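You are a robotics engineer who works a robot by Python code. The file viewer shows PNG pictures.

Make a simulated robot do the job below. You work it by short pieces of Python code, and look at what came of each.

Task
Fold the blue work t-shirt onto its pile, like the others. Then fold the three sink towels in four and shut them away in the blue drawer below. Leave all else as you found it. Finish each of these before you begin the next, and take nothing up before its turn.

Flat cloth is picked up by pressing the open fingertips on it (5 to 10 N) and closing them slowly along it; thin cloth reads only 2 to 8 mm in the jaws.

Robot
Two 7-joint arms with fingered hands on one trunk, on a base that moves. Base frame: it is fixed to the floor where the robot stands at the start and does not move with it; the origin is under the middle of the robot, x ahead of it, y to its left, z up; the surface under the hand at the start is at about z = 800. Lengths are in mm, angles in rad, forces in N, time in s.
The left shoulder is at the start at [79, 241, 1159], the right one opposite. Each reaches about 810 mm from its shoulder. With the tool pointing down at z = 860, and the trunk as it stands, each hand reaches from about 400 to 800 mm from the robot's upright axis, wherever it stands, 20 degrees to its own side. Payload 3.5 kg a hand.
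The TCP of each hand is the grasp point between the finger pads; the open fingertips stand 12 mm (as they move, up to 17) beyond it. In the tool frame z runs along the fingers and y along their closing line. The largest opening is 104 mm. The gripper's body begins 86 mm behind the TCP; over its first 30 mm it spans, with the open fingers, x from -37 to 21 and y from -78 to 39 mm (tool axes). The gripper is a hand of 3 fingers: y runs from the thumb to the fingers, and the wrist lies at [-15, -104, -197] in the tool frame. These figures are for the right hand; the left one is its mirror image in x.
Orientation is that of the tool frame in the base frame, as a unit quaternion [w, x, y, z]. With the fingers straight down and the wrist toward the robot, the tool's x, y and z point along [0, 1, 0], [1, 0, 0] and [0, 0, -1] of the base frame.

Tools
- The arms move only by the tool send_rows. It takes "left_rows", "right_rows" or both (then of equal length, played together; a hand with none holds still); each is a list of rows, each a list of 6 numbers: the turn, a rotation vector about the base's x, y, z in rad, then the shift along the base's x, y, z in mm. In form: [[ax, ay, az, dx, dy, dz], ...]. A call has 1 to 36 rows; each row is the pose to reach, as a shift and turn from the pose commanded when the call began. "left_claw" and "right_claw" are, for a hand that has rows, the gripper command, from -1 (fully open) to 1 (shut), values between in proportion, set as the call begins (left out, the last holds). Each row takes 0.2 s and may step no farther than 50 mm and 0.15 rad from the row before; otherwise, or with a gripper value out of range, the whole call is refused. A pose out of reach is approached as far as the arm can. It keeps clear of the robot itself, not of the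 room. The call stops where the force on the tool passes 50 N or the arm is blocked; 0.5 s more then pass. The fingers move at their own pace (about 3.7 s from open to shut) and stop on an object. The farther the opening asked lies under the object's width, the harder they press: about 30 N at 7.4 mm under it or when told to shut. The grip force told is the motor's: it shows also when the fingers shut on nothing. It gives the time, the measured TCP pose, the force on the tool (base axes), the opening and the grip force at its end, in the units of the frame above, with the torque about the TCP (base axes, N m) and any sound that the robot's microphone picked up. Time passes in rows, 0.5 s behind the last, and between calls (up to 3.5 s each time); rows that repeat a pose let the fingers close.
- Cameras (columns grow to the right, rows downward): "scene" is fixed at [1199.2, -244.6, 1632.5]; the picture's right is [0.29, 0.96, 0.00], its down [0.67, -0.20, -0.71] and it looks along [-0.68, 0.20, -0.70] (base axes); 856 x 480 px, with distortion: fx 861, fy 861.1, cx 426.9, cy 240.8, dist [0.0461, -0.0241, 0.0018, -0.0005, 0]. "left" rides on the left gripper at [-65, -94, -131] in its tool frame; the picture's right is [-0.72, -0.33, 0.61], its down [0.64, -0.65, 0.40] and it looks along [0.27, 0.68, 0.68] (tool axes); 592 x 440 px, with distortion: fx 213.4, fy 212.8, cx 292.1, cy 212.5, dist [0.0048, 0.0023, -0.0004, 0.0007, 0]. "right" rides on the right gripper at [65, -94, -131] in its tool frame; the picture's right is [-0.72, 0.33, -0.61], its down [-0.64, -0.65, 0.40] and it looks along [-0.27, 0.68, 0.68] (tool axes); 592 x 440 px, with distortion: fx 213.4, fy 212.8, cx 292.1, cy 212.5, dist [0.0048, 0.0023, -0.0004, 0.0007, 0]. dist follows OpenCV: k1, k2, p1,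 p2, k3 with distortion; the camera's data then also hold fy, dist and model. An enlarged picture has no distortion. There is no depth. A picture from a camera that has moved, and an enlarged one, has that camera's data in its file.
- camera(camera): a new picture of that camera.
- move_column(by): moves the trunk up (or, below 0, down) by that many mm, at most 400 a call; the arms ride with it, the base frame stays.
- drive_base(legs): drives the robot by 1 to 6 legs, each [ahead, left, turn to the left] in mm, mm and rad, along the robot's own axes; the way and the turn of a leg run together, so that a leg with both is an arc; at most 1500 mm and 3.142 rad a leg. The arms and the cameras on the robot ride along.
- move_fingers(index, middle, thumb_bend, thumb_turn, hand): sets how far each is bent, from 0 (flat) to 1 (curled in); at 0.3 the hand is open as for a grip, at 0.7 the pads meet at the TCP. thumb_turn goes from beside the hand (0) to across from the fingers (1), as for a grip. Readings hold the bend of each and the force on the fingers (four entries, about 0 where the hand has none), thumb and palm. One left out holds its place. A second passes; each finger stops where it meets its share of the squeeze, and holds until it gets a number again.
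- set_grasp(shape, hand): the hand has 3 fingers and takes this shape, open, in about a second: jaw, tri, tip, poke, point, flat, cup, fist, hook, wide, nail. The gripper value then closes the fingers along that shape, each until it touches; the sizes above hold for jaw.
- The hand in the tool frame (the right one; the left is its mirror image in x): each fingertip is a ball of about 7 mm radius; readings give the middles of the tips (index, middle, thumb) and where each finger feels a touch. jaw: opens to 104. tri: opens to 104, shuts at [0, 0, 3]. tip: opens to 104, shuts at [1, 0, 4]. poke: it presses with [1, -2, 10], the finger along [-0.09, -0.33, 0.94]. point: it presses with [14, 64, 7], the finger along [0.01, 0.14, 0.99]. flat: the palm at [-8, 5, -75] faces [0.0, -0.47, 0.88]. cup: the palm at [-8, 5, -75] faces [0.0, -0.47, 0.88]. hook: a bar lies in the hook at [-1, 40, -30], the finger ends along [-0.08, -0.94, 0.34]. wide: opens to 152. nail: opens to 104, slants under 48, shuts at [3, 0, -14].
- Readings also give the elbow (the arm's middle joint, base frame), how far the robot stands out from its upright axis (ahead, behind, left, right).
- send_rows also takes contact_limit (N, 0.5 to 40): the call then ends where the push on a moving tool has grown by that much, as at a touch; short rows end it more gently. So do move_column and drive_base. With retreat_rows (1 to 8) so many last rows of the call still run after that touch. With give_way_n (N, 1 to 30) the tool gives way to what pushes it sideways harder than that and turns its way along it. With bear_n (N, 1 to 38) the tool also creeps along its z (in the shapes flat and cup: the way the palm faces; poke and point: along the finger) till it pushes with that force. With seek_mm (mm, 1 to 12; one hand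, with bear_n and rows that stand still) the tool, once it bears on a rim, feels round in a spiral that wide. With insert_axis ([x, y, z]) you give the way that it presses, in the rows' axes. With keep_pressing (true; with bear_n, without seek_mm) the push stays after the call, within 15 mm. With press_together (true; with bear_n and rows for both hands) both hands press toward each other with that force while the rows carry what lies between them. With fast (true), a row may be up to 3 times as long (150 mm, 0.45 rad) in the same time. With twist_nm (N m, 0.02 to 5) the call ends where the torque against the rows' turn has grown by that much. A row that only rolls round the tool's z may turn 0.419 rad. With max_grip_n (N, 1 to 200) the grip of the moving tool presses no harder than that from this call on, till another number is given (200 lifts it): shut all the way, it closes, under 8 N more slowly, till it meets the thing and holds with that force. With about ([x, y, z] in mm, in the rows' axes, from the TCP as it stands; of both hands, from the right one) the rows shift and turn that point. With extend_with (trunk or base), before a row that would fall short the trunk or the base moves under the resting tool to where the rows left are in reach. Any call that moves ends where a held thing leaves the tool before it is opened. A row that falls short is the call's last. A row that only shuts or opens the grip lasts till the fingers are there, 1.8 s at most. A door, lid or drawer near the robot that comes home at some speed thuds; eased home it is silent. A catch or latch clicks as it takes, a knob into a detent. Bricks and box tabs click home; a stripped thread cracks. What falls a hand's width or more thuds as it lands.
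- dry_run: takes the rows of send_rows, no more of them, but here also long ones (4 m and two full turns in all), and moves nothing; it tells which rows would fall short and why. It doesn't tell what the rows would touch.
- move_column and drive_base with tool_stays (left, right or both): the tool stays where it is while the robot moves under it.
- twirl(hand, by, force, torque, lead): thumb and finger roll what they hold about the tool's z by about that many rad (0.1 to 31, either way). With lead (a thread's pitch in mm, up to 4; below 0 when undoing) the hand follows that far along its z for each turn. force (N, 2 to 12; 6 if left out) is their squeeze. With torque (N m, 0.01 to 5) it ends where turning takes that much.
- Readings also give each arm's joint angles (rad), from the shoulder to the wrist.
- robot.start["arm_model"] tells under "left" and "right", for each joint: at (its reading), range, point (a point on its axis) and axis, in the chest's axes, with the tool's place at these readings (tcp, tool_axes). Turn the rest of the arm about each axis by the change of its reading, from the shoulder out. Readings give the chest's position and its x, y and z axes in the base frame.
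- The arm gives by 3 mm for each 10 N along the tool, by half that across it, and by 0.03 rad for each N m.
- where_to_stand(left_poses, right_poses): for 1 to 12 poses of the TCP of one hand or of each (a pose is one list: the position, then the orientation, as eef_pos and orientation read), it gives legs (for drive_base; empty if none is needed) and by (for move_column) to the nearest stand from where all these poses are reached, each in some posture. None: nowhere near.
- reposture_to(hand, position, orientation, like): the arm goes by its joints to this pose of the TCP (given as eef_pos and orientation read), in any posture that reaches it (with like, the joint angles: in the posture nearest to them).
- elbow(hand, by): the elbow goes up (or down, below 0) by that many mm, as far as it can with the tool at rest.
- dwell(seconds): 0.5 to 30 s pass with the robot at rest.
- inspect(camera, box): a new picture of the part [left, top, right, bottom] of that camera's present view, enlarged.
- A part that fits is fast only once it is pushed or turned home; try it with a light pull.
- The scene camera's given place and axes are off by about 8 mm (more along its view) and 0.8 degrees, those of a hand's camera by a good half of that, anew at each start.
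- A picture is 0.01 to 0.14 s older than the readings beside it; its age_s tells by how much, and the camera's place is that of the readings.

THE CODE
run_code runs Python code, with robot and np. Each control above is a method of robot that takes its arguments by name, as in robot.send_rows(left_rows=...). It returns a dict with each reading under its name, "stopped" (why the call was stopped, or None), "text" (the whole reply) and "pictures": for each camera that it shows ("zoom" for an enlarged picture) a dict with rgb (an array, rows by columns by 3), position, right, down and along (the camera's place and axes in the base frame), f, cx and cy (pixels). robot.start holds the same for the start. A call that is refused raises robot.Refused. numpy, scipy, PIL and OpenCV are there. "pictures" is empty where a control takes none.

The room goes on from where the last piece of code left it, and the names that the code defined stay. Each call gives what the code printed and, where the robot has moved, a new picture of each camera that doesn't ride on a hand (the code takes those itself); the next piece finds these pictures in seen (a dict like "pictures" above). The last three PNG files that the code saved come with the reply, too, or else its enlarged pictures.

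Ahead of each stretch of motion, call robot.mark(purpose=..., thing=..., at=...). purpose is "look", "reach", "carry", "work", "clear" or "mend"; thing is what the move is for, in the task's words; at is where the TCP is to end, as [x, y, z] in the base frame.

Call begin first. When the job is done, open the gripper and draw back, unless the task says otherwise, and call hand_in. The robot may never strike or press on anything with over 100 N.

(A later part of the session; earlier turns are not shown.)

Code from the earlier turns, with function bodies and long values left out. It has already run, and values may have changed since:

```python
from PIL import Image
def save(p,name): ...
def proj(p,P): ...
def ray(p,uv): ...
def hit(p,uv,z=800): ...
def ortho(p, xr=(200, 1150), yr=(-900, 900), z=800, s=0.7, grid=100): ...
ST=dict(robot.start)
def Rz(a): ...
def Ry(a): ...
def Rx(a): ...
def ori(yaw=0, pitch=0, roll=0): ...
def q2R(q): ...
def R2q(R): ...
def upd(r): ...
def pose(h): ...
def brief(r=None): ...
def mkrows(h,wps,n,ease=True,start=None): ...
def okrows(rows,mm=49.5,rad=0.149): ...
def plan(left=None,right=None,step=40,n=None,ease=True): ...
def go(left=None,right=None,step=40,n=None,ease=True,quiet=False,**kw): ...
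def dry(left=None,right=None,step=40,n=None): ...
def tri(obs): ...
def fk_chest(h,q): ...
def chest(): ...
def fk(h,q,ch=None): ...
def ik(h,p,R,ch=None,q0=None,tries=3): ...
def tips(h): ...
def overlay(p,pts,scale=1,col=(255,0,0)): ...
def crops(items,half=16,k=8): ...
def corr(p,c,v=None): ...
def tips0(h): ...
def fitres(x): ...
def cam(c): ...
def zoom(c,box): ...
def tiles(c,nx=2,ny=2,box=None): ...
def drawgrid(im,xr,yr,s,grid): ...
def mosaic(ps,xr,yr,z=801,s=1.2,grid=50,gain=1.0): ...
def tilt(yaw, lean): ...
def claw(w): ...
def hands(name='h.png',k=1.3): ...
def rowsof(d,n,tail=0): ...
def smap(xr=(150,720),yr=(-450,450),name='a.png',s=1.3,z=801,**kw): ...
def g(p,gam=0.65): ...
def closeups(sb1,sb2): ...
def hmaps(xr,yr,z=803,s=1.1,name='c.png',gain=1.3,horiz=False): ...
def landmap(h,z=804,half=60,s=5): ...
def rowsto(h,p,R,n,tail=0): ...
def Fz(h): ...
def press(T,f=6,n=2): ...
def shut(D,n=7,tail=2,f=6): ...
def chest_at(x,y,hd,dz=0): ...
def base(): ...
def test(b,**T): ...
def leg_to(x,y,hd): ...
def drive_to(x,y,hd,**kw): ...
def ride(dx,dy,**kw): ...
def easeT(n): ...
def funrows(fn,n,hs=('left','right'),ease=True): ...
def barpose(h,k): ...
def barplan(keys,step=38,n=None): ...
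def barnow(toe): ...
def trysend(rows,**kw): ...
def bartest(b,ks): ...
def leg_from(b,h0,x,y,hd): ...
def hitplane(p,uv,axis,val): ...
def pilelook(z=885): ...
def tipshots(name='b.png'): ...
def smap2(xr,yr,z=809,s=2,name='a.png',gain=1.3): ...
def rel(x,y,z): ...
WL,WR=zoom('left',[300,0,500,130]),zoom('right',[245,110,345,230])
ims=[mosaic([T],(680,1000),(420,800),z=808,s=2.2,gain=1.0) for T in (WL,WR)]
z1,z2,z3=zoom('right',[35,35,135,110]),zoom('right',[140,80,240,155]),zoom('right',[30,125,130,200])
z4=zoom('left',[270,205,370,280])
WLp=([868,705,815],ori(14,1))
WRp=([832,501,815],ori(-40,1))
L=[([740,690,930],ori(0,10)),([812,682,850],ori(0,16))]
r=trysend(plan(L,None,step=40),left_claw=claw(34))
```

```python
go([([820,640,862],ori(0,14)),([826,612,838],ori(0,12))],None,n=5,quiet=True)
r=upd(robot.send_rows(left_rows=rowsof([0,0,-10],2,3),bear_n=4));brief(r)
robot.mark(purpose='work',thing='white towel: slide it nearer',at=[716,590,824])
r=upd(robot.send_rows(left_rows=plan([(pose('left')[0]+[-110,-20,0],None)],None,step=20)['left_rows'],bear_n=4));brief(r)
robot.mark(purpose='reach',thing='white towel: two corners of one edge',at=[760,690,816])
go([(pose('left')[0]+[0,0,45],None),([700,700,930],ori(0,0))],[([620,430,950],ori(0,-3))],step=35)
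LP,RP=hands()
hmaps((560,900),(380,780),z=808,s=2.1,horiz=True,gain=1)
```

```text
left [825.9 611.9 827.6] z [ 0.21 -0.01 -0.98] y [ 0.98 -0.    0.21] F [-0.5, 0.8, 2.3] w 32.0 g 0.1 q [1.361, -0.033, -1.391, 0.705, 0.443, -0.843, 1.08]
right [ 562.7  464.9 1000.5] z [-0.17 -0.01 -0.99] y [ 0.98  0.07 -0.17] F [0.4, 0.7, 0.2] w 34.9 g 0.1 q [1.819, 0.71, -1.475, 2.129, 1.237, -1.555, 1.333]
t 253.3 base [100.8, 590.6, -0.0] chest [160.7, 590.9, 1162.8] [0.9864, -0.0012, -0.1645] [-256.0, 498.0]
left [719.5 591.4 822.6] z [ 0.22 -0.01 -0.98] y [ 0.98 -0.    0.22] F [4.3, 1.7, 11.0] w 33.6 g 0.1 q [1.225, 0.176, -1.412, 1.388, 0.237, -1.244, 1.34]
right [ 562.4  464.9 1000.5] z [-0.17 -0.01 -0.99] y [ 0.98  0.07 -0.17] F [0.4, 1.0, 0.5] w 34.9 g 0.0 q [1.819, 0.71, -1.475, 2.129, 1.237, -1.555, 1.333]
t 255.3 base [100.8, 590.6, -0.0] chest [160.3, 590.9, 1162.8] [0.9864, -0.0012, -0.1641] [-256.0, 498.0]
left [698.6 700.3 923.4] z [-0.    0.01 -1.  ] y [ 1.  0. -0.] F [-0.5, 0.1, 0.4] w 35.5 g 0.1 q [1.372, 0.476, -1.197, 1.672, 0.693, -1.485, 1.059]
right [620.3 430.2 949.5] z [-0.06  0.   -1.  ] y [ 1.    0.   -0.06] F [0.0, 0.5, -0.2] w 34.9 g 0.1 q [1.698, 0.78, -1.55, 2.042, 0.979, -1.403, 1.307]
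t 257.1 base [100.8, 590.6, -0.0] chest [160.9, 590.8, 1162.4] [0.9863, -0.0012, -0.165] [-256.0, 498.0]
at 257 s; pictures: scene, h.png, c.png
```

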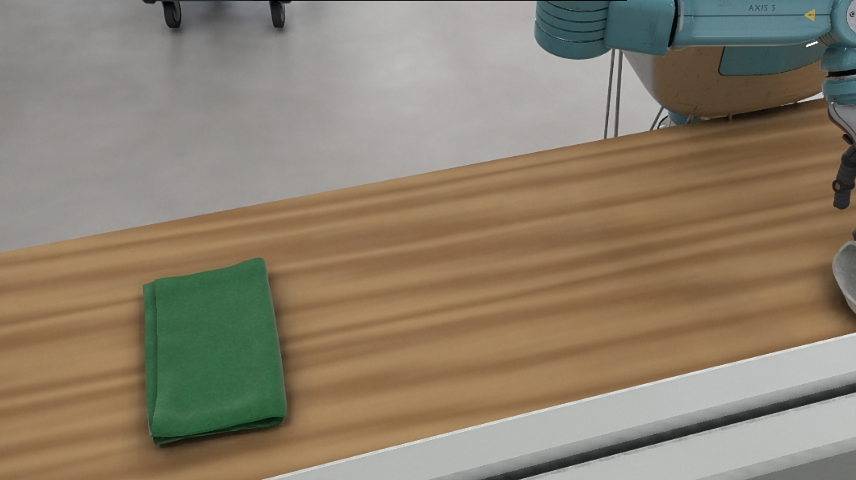

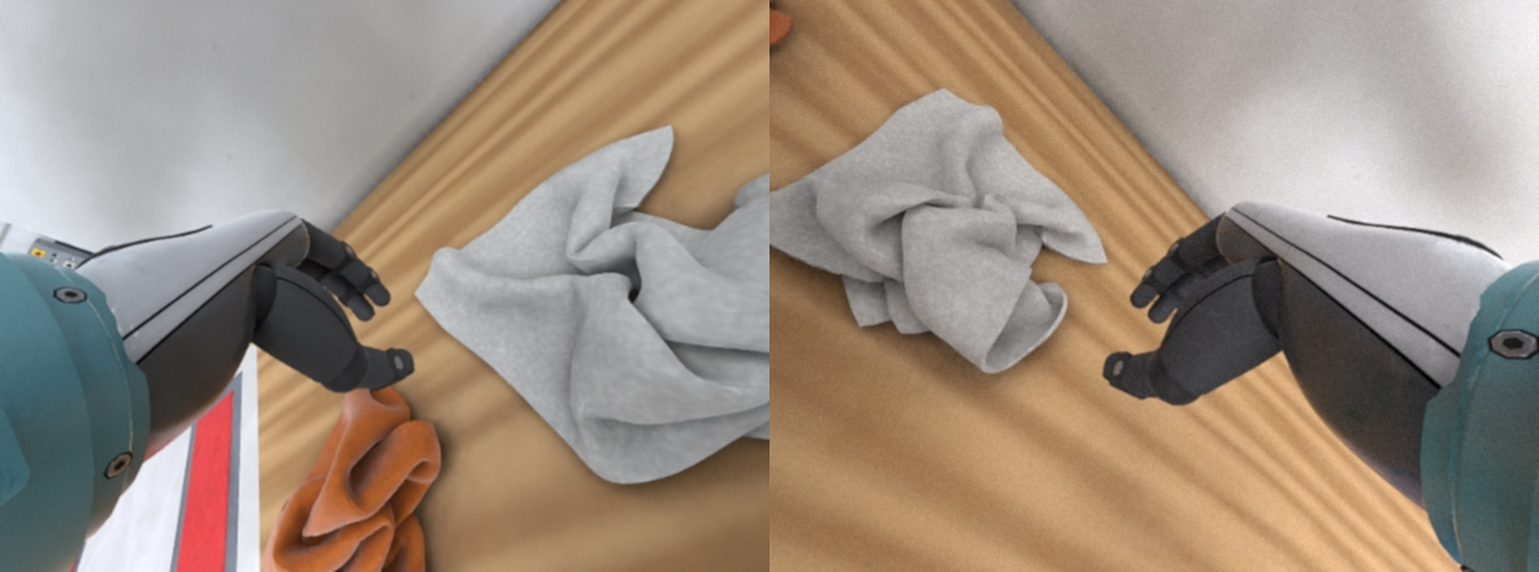

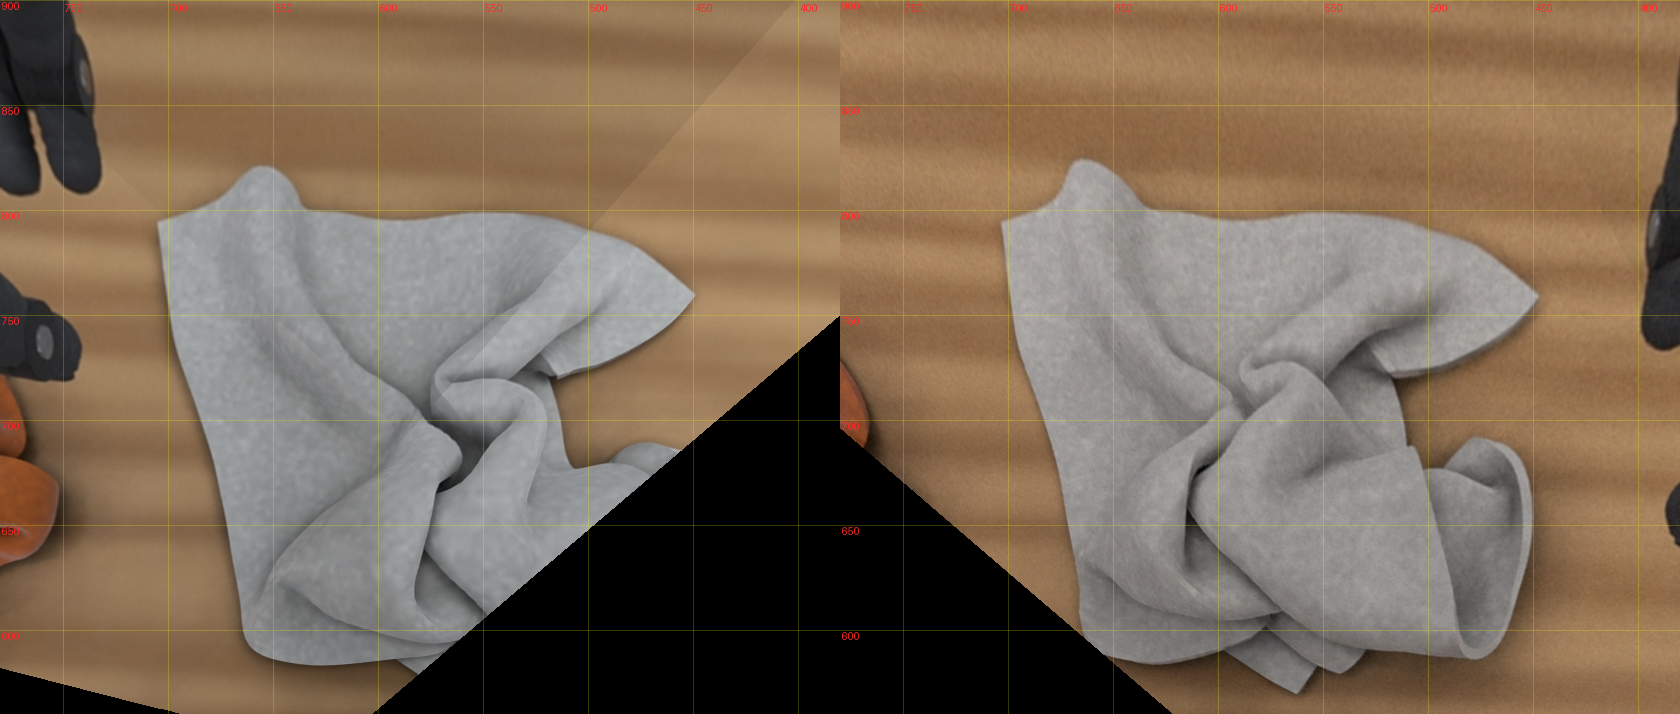

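```python
L=[([765,686,880],ori(6,1)),([777,684,832],ori(8,1))]
R=[([735,470,890],ori(-28,1)),([753.5,477,832],ori(-38,1))]
r=trysend(plan(L,R,step=30),left_claw=claw(29),right_claw=claw(29))
if r: Image.fromarray(np.hstack([landmap('left',805),landmap('right',805)])).save('a.png')
```

```text
left [777.2 684.3 831.4] z [ 0.01  0.01 -1.  ] y [0.99 0.14 0.01] F [0.4, 0.9, 0.6] w 29.1 g 0.0 q [1.314, 0.211, -1.26, 1.079, 0.545, -1.196, 1.059]
right [753.2 476.8 832.2] z [ 0.02 -0.02 -1.  ] y [ 0.79 -0.61  0.02] F [0.3, 1.1, 0.8] w 30.1 g 0.0 q [1.506, 0.155, -1.649, 1.066, 0.747, -1.428, 1.716]
t 259.5 base [100.8, 590.6, -0.0] chest [160.8, 590.9, 1162.7] [0.9863, -0.0012, -0.1647] [-256.0, 498.0]
at 260 s; pictures: scene, a.png
```

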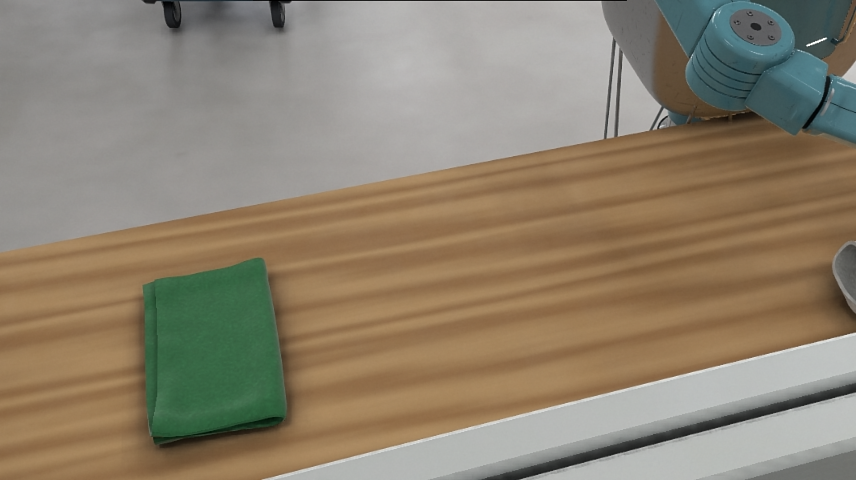

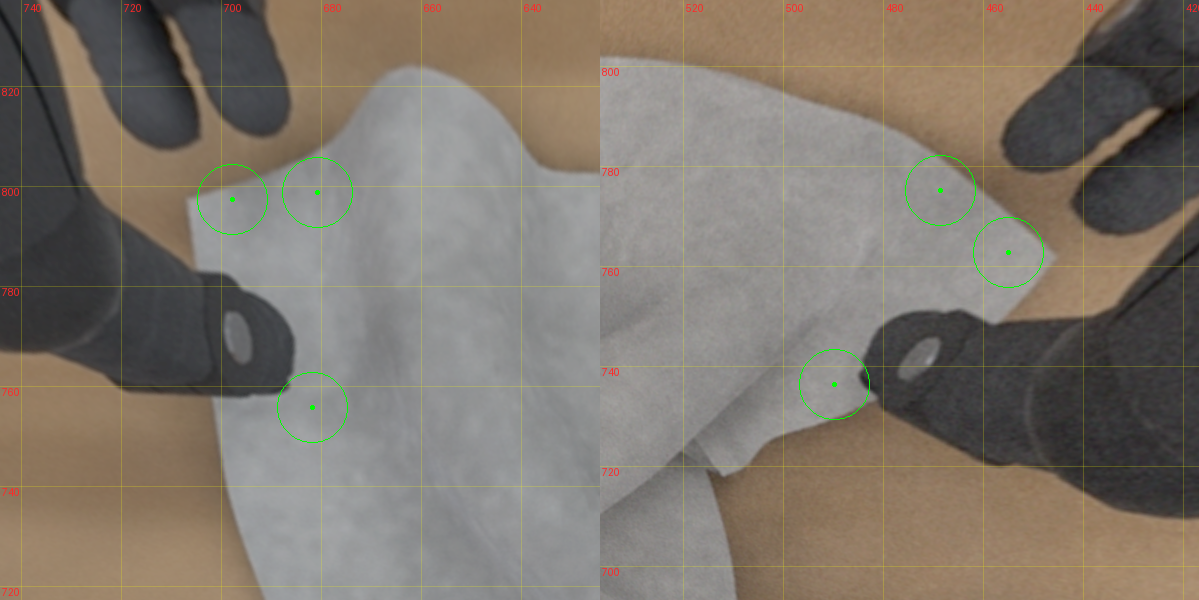

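```python
press({'left':([778,684,814.5],ori(8,1)),'right':([757,476,814.5],ori(-38,1))},f=6,n=3)
shut({'left':[-4,0,0],'right':[-3,2,0]},n=6,tail=2,f=6)
robot.mark(purpose='work',thing='white towel: lift and spread it',at=[640,700,1260])
go([([765,695,875],ori(3,6))],[([755,463,875],ori(-15,6))],n=5)
tipshots()
```

```text
left [777.7 684.  815.5] z [ 0.02  0.   -1.  ] y [0.99 0.14 0.02] F [0.2, 0.8, 3.8] w 29.4 g 0.0 q [1.288, 0.199, -1.265, 1.045, 0.517, -1.152, 1.072]
right [757.2 476.6 814.1] z [ 0.02 -0.01 -1.  ] y [ 0.79 -0.61  0.02] F [-1.2, -0.2, 5.4] w 28.5 g 0.0 q [1.471, 0.134, -1.649, 1.0, 0.724, -1.375, 1.709]
t 261.3 base [100.8, 590.6, -0.0] chest [159.9, 591.0, 1162.9] [0.9865, -0.0012, -0.1638] [-256.0, 498.0]
left [774.5 683.7 814. ] z [ 0.03  0.   -1.  ] y [0.99 0.14 0.03] F [1.7, 1.1, 5.7] w 0.0 g 30.2 q [1.279, 0.208, -1.265, 1.072, 0.504, -1.161, 1.086]
right [755.3 477.4 812.7] z [ 0.02 -0.01 -1.  ] y [ 0.79 -0.61  0.03] F [2.2, 0.4, 6.0] w 0.0 g 30.1 q [1.468, 0.138, -1.649, 1.014, 0.717, -1.381, 1.719]
t 264.7 base [100.8, 590.6, -0.0] chest [160.1, 590.9, 1162.8] [0.9865, -0.0012, -0.164] [-256.0, 498.0]
left [765.2 695.2 871.5] z [ 0.1  0.  -1. ] y [0.99 0.06 0.1 ] F [-0.4, 0.8, 0.5] w 0.0 g 3.2 q [1.307, 0.351, -1.23, 1.354, 0.508, -1.243, 1.056]
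right [754.8 463.5 871.8] z [ 0.09 -0.03 -1.  ] y [ 0.96 -0.26  0.09] F [-0.2, 1.0, -0.9] w 0.0 g 12.3 q [1.566, 0.386, -1.648, 1.393, 0.689, -1.262, 1.473]
t 266.9 base [100.8, 590.6, -0.0] chest [160.8, 590.9, 1162.8] [0.9863, -0.0012, -0.1647] [-256.0, 498.0]
at 267 s; pictures: scene, b.png
```

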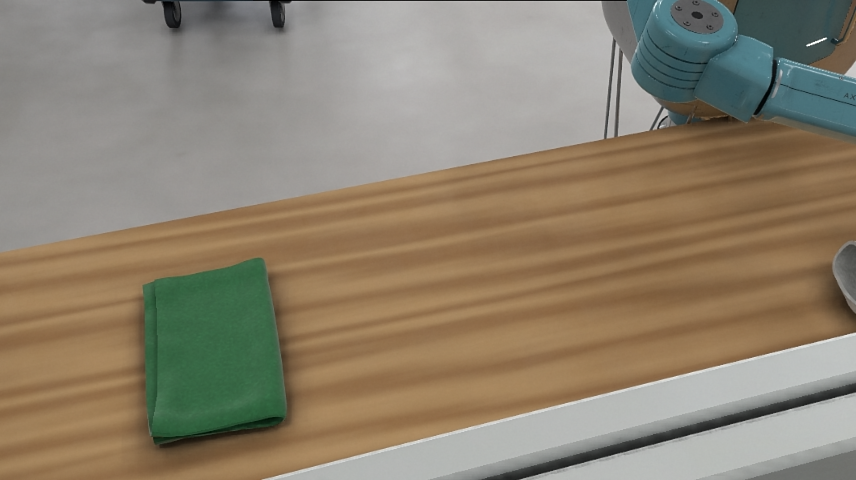

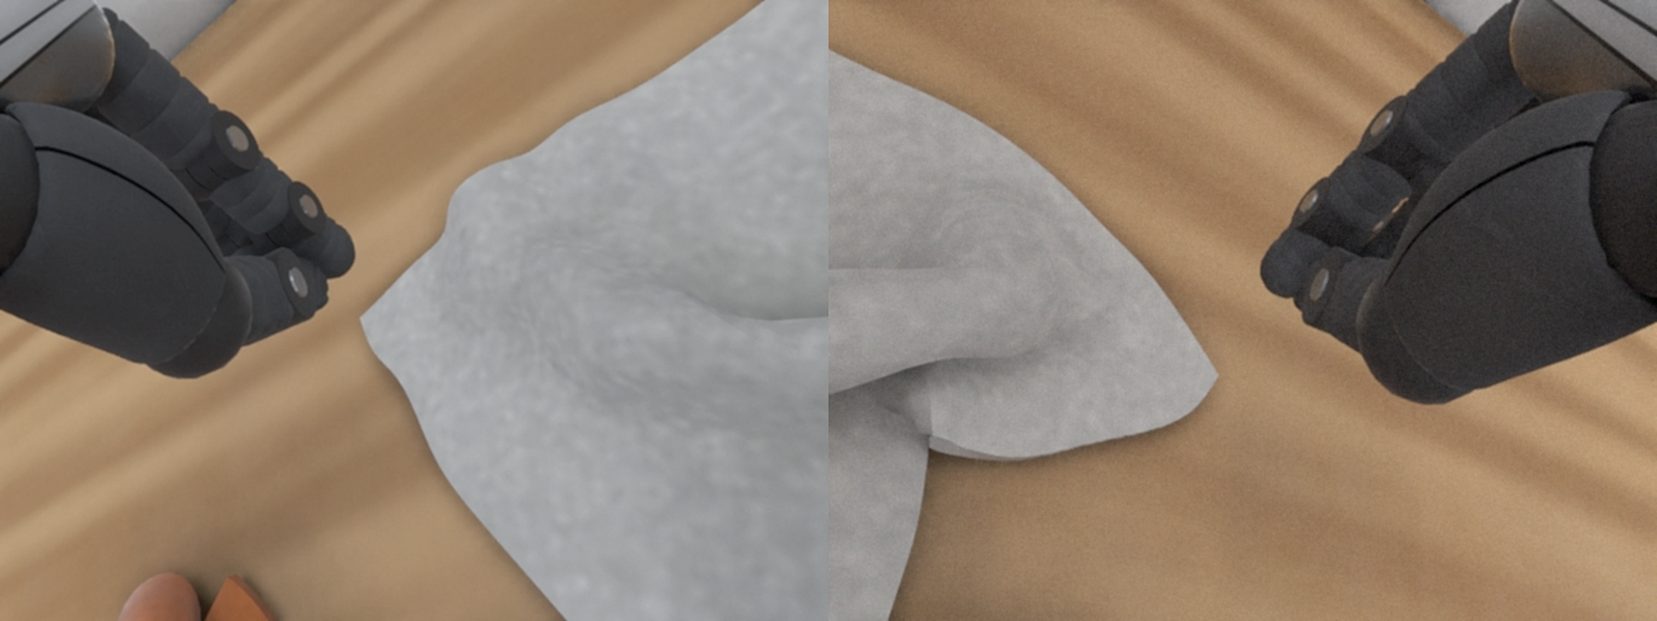

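```python
print(ST['left_fingertips'],ST['right_fingertips'])
Image.fromarray(np.hstack([landmap('left',805,half=75,s=4.5),landmap('right',805,half=75,s=4.5)])).save('a.png')
```

```text
[[-6.6, 1.3, 2.8], [11.3, 3.3, 3.9], [2.4, -3.3, -0.3]] [[5.6, -0.4, 2.4], [-12.4, 1.7, 3.5], [-4.3, 0.5, -1.6]]
at 267 s; pictures: a.png
```

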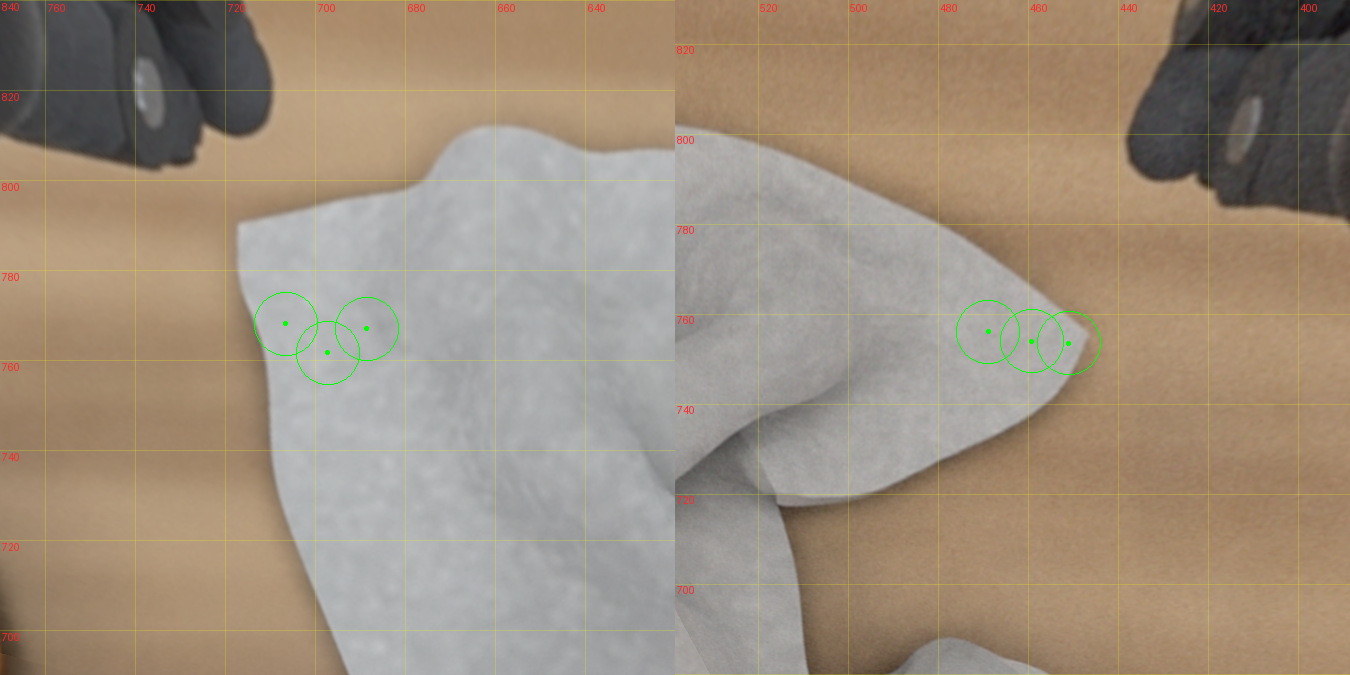

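```python
robot.mark(purpose='mend',thing='white towel: pinch its corners again',at=[761,691,815])
trysend(plan([([761,691,835],ori(10,1))],[([745,488,835],ori(-48,1))],n=8,ease=False),left_claw=claw(39),right_claw=claw(39))
press({'left':([761,691,814.5],ori(10,1)),'right':([745,488,814],ori(-48,1))},f=7,n=3)
shut({'left':[0,0,0],'right':[0,0,0]},n=7,tail=2,f=7)
print(ST['left_fingertips'],ST['right_fingertips']);tipshots()
```

```text
left [760.7 691.3 834.8] z [ 0.02  0.01 -1.  ] y [0.98 0.17 0.02] F [0.7, 0.1, 0.6] w 40.0 g 0.1 q [1.286, 0.267, -1.251, 1.215, 0.506, -1.274, 1.134]
right [744.9 488.6 834.4] z [ 0.01 -0.02 -1.  ] y [ 0.67 -0.74  0.02] F [0.1, 1.4, -0.3] w 41.3 g 0.1 q [1.485, 0.063, -1.597, 0.962, 0.737, -1.548, 1.82]
t 269.0 base [100.8, 590.6, -0.0] chest [160.8, 591.0, 1162.9] [0.9864, -0.0012, -0.1646] [-256.0, 498.0]
left [760.5 691.2 814.9] z [ 0.02  0.01 -1.  ] y [0.98 0.17 0.02] F [-0.1, 2.2, 7.1] w 39.4 g 0.1 q [1.255, 0.251, -1.257, 1.171, 0.478, -1.229, 1.138]
right [745.9 487.6 813.1] z [ 0.02 -0.01 -1.  ] y [ 0.67 -0.74  0.02] F [2.0, 0.0, 7.2] w 26.6 g 2.3 q [1.443, 0.051, -1.599, 0.918, 0.703, -1.496, 1.827]
t 270.7 base [100.9, 590.6, -0.0] chest [159.6, 591.0, 1162.9] [0.9865, -0.0012, -0.1635] [-256.0, 498.0]
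left [761.3 690.4 815.4] z [ 0.02  0.   -1.  ] y [0.98 0.17 0.02] F [-0.9, 1.4, 6.8] w 0.0 g 29.8 q [1.257, 0.25, -1.255, 1.169, 0.476, -1.227, 1.138]
right [745.7 487.8 812.9] z [ 0.03 -0.01 -1.  ] y [ 0.67 -0.74  0.02] F [1.4, 1.3, 6.2] w 5.1 g 30.6 q [1.442, 0.054, -1.599, 0.929, 0.695, -1.497, 1.836]
t 274.5 base [100.8, 590.6, -0.0] chest [159.8, 590.9, 1162.9] [0.9865, -0.0012, -0.1636] [-256.0, 498.0]
[[-6.8, 4.6, 4.7], [11.0, 4.3, 4.3], [-0.2, -8.5, 3.6]] [[4.8, 8.7, 4.3], [-11.8, 7.4, 2.6], [1.6, -7.0, 1.0]]
at 275 s; pictures: scene, b.png
```

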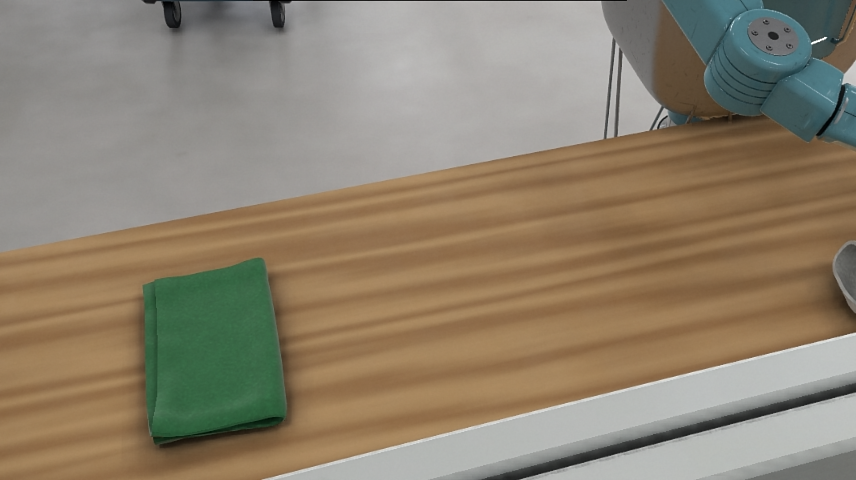

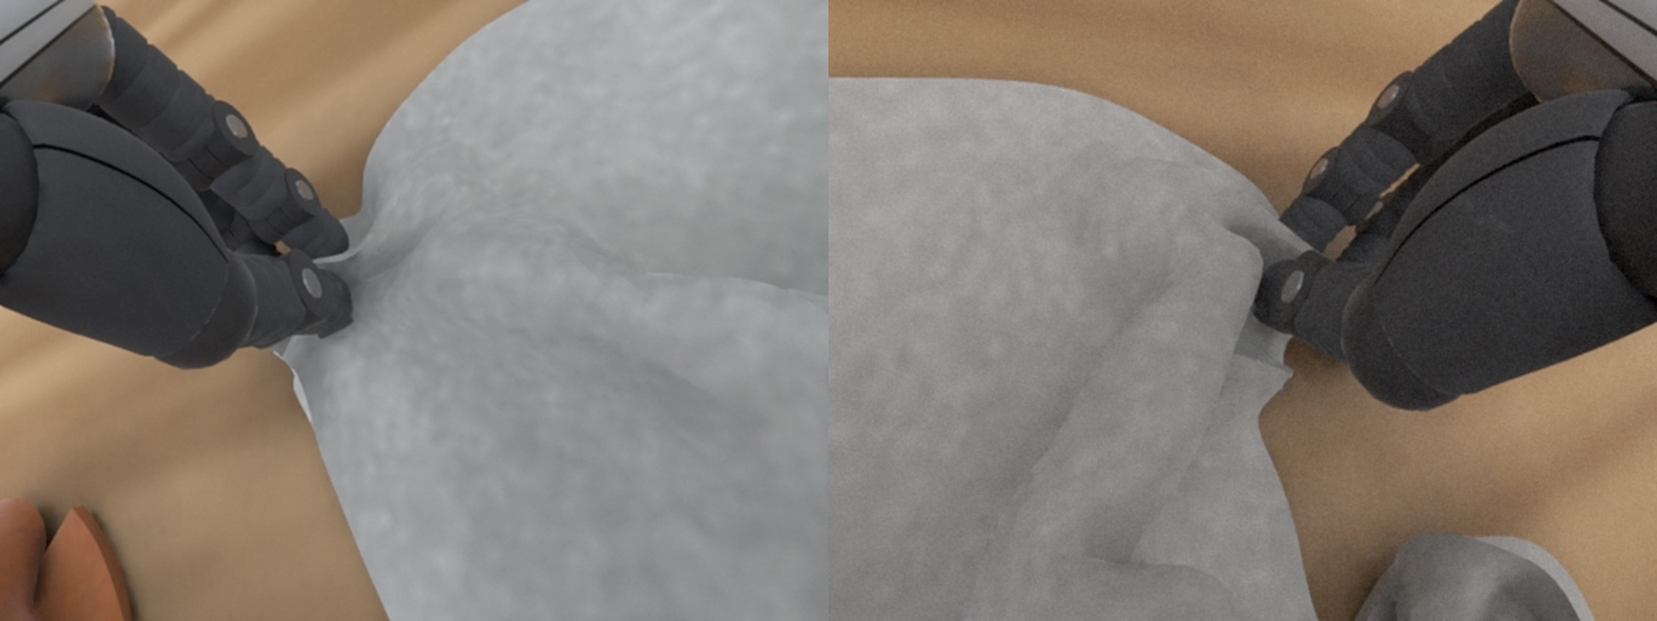

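```python
print(pose('left'), pose('right'), base())
tipshots(); hands()
```

```text
(array([761.3, 690.4, 815.4]), array([[-0.172 ,  0.9848,  0.0223],
       [ 0.9851,  0.1719,  0.0048],
       [ 0.0009,  0.0228, -0.9997]])) (array([745.7, 487.8, 812.9]), array([[ 0.7419,  0.67  ,  0.0251],
       [ 0.6704, -0.742 , -0.0096],
       [ 0.0122,  0.024 , -0.9996]])) (array([100.8, 590.6]), np.float64(-0.06875490241335828))
at 275 s; pictures: b.png, h.png
```

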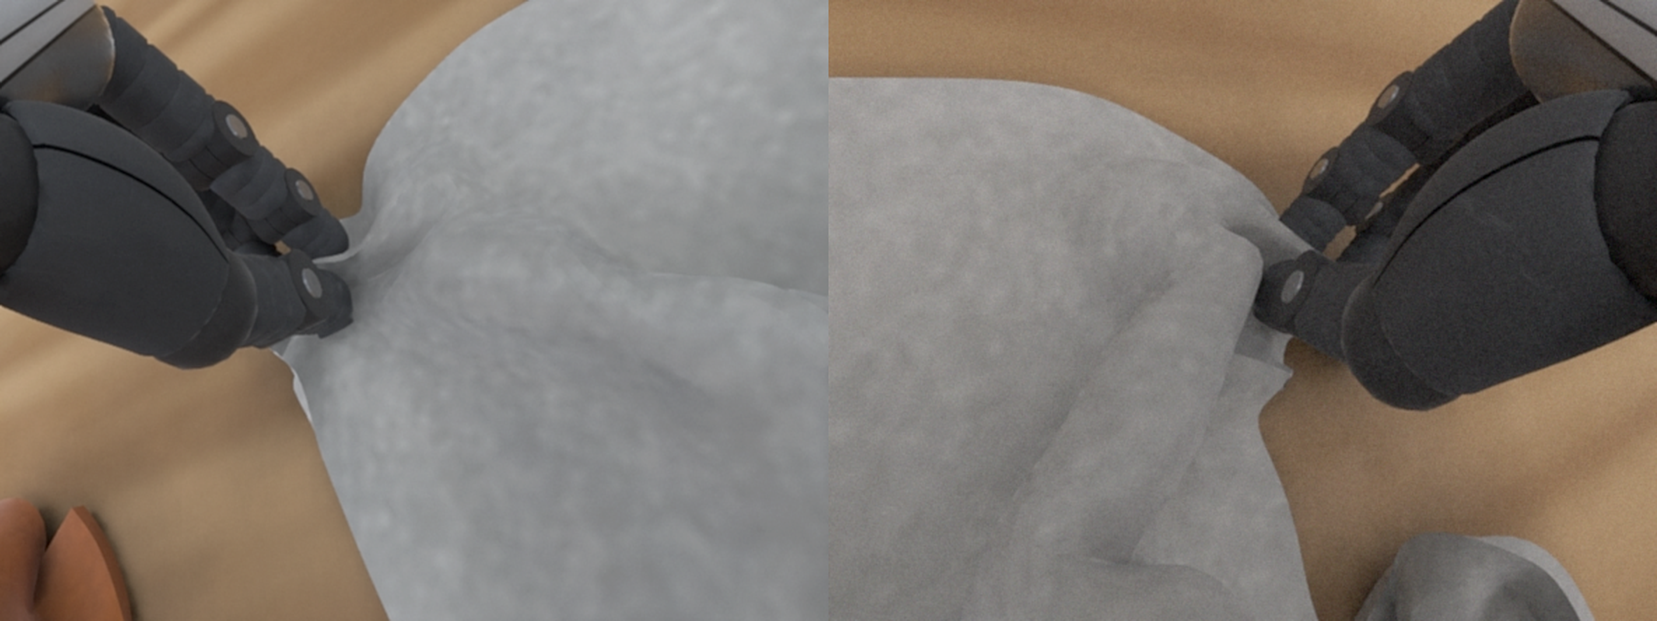

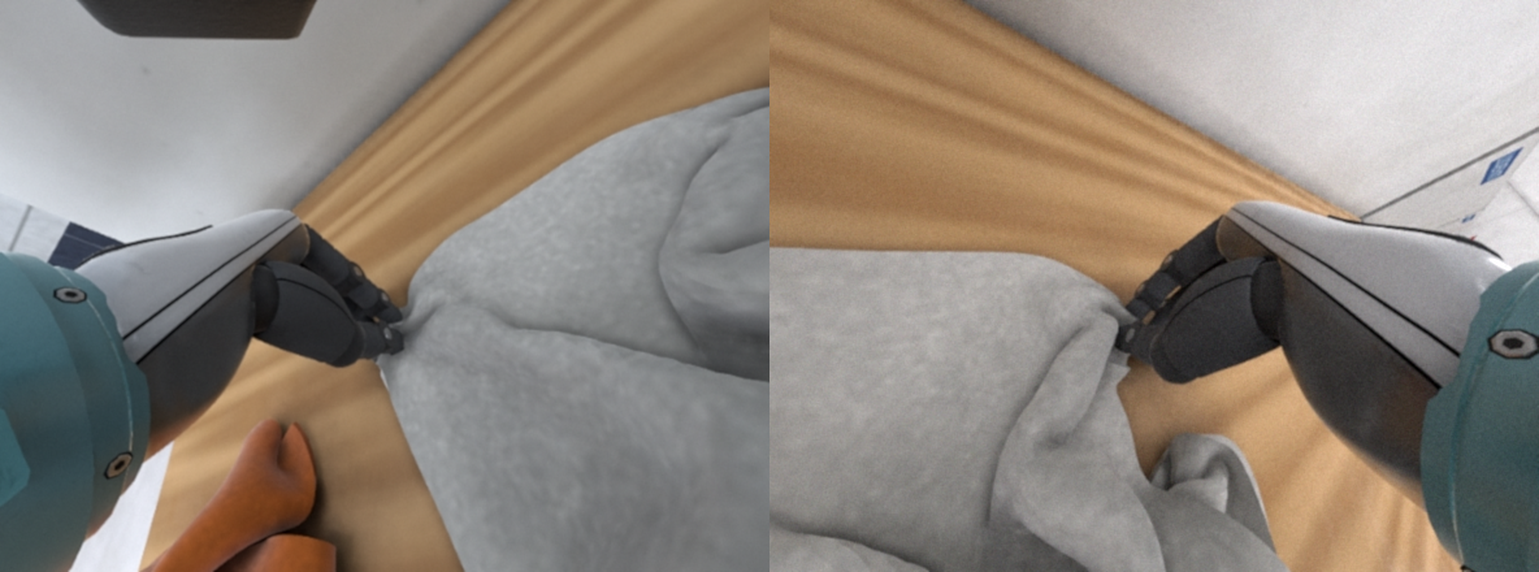

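```python
robot.mark(purpose='work',thing='white sink towel',at=[720,692,930])
L=[((759,690,845),ori(9,2)),((720,692,930),ori(0,10))]
R=[((744,488,843),ori(-44,2)),((720,482,930),ori(0,10))]
rows=plan(L,R,step=30)
r=trysend(rows)
tipshots(); hands()
```

```text
left [720.  692.7 925.8] z [ 0.17 -0.   -0.99] y [0.99 0.   0.17] F [-0.5, -0.1, 0.4] w 0.0 g 29.9 q [1.323, 0.475, -1.208, 1.703, 0.496, -1.4, 1.119]
right [718.9 481.8 925.8] z [ 0.17 -0.01 -0.99] y [ 0.99 -0.    0.17] F [1.2, 0.4, -0.1] w 4.5 g 30.0 q [1.623, 0.534, -1.609, 1.714, 0.667, -1.241, 1.356]
t 277.1 base [100.8, 590.6, -0.0] chest [160.6, 590.9, 1163.3] [0.9864, -0.0012, -0.1641] [-256.0, 498.0]
at 278 s; pictures: scene, b.png, h.png
```

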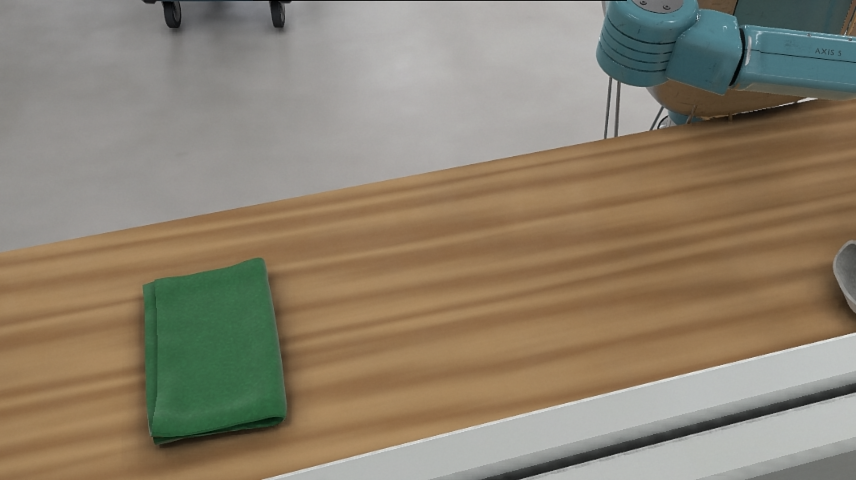

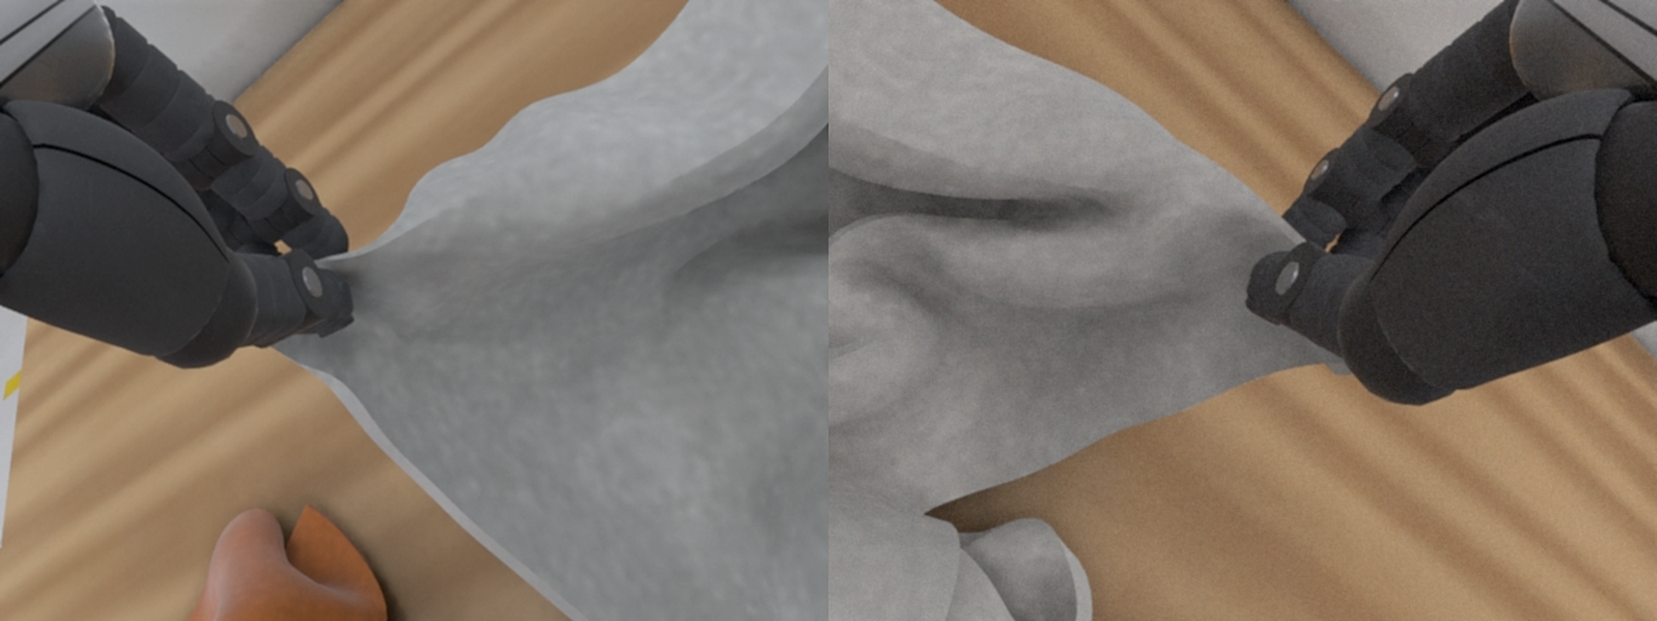

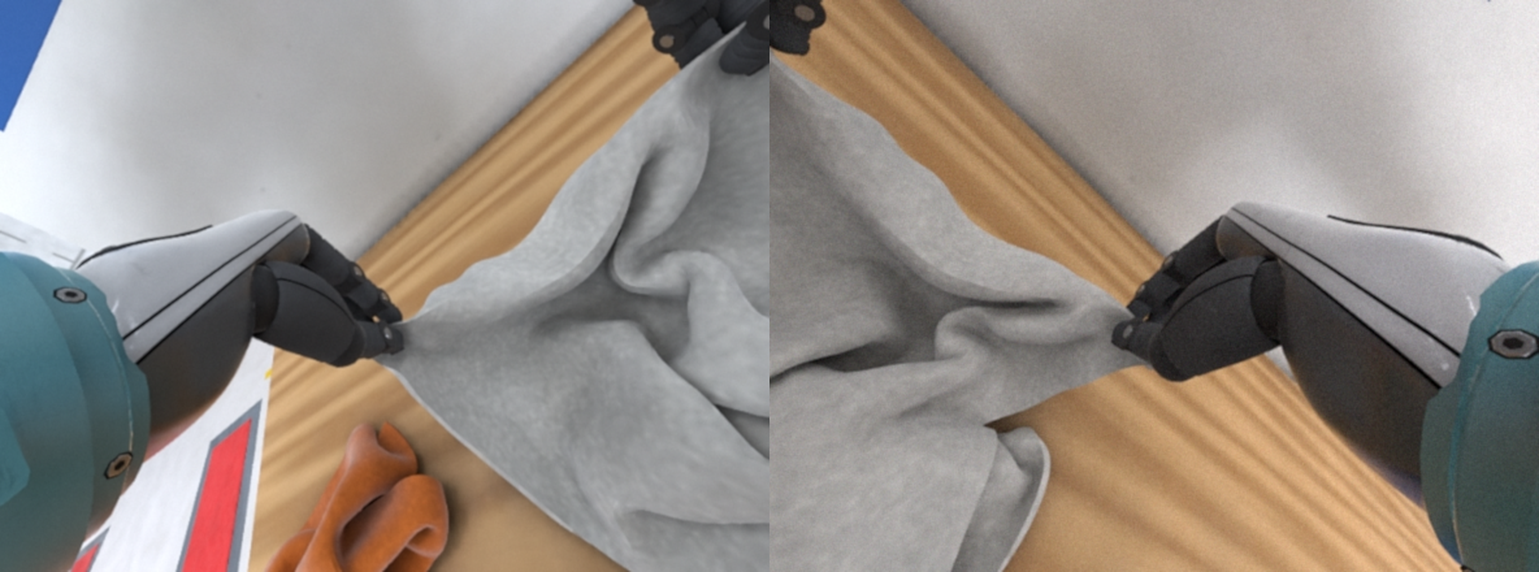

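```python
robot.mark(purpose='work',thing='white sink towel',at=[640,675,1330])
k0=barnow(0);print(k0)
rows=barplan([k0,[700,575,1050,0,17,110,0],[665,565,1200,0,25,114,0],[640,560,1330,0,32,116,0]],step=40)
r=trysend(rows)
tipshots(); hands()
```

```text
[np.float64(719.45), np.float64(587.25), np.float64(925.8), np.float64(-0.29883729711004947), np.float64(9.655142921144842), np.float64(105.45143431931119), 0]
left [ 639.7  675.3 1329.5] z [ 0.53  0.   -0.85] y [ 0.85 -0.01  0.53] F [0.1, 0.7, -1.1] w 0.0 g 30.2 q [2.157, 0.398, -1.063, 1.77, 0.881, -1.805, 1.093]
right [ 640.2  444.  1329.3] z [ 0.53 -0.   -0.85] y [0.85 0.   0.53] F [-0.4, -0.5, -1.8] w 4.2 g 29.8 q [2.295, 0.641, -1.239, 1.843, 1.065, -1.621, 1.1]
t 281.0 base [100.8, 590.6, -0.0] chest [161.1, 590.8, 1162.0] [0.9862, -0.0012, -0.1654] [-256.0, 498.0]
at 282 s; pictures: scene, b.png, h.png
```

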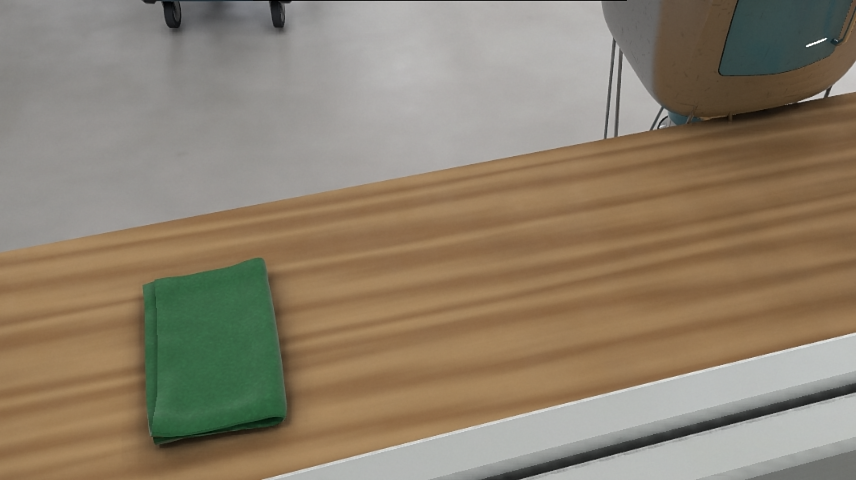

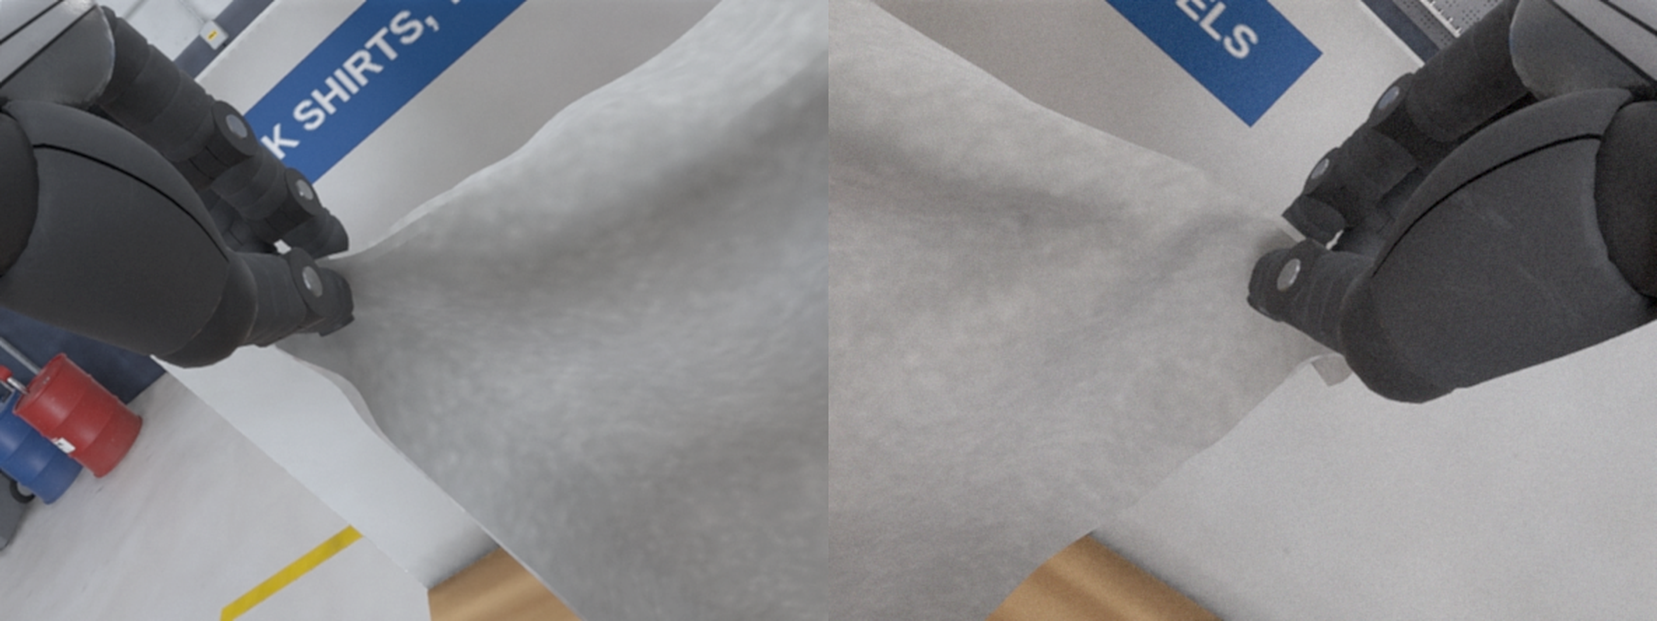

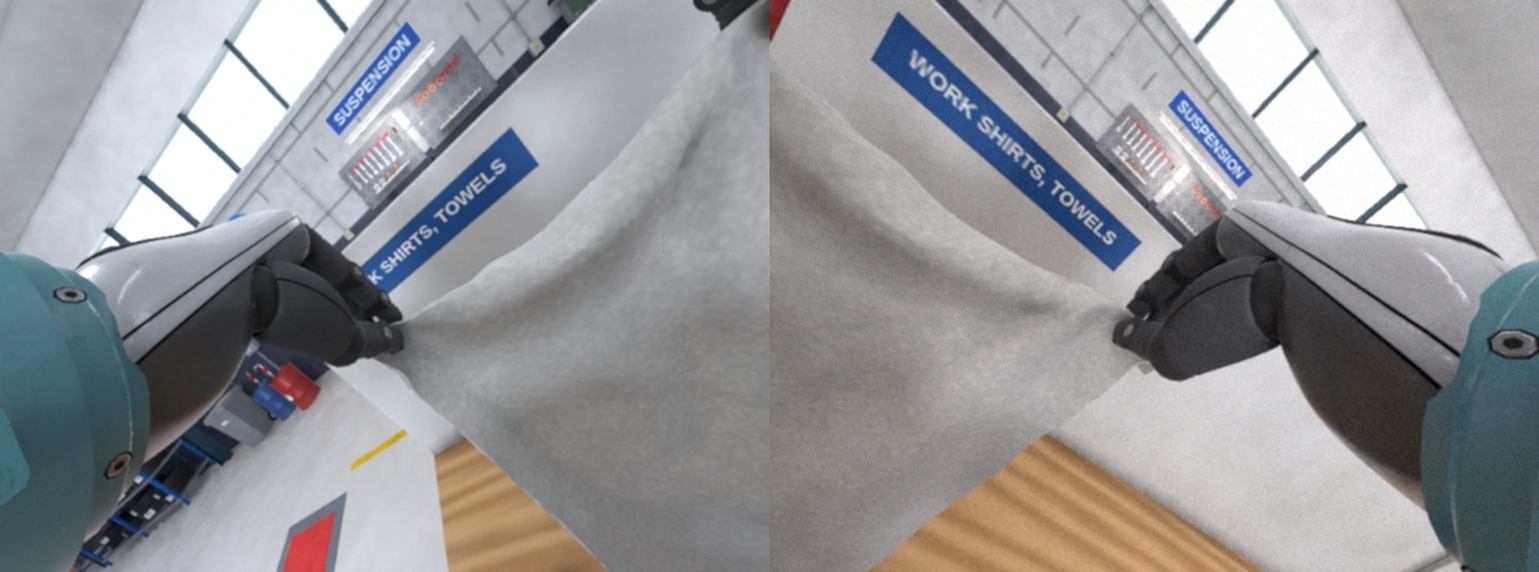

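```python
robot.mark(purpose='carry',thing='white sink towel',at=[396,121,1330])
drive_to(-143,35,0)
S=cam('scene');Image.fromarray(g(S,.9)).resize((1712,960),Image.LANCZOS).save('a.png');hands()
```

```text
leg [-243.467 -555.746    0.001]
left [ 395.3  101.3 1329.3] z [ 0.53  0.   -0.85] y [ 0.85 -0.    0.53] F [-0.6, 0.5, -1.0] w 0.0 g 30.1 q [2.157, 0.4, -1.063, 1.77, 0.88, -1.805, 1.093]
right [ 396.5 -130.2 1329.4] z [ 0.53  0.   -0.85] y [0.85 0.01 0.53] F [0.3, -0.2, -1.5] w 4.2 g 29.6 q [2.295, 0.641, -1.239, 1.843, 1.065, -1.621, 1.1]
t 286.0 base [-144.5, 14.4, 0.003] chest [-83.0, 15.2, 1162.1] [0.9862, 0.0019, -0.1653] [-256.0, 498.0]
(array([-144.5,   14.4]), np.float64(0.1088618500778896))
at 287 s; pictures: scene, a.png, h.png
```

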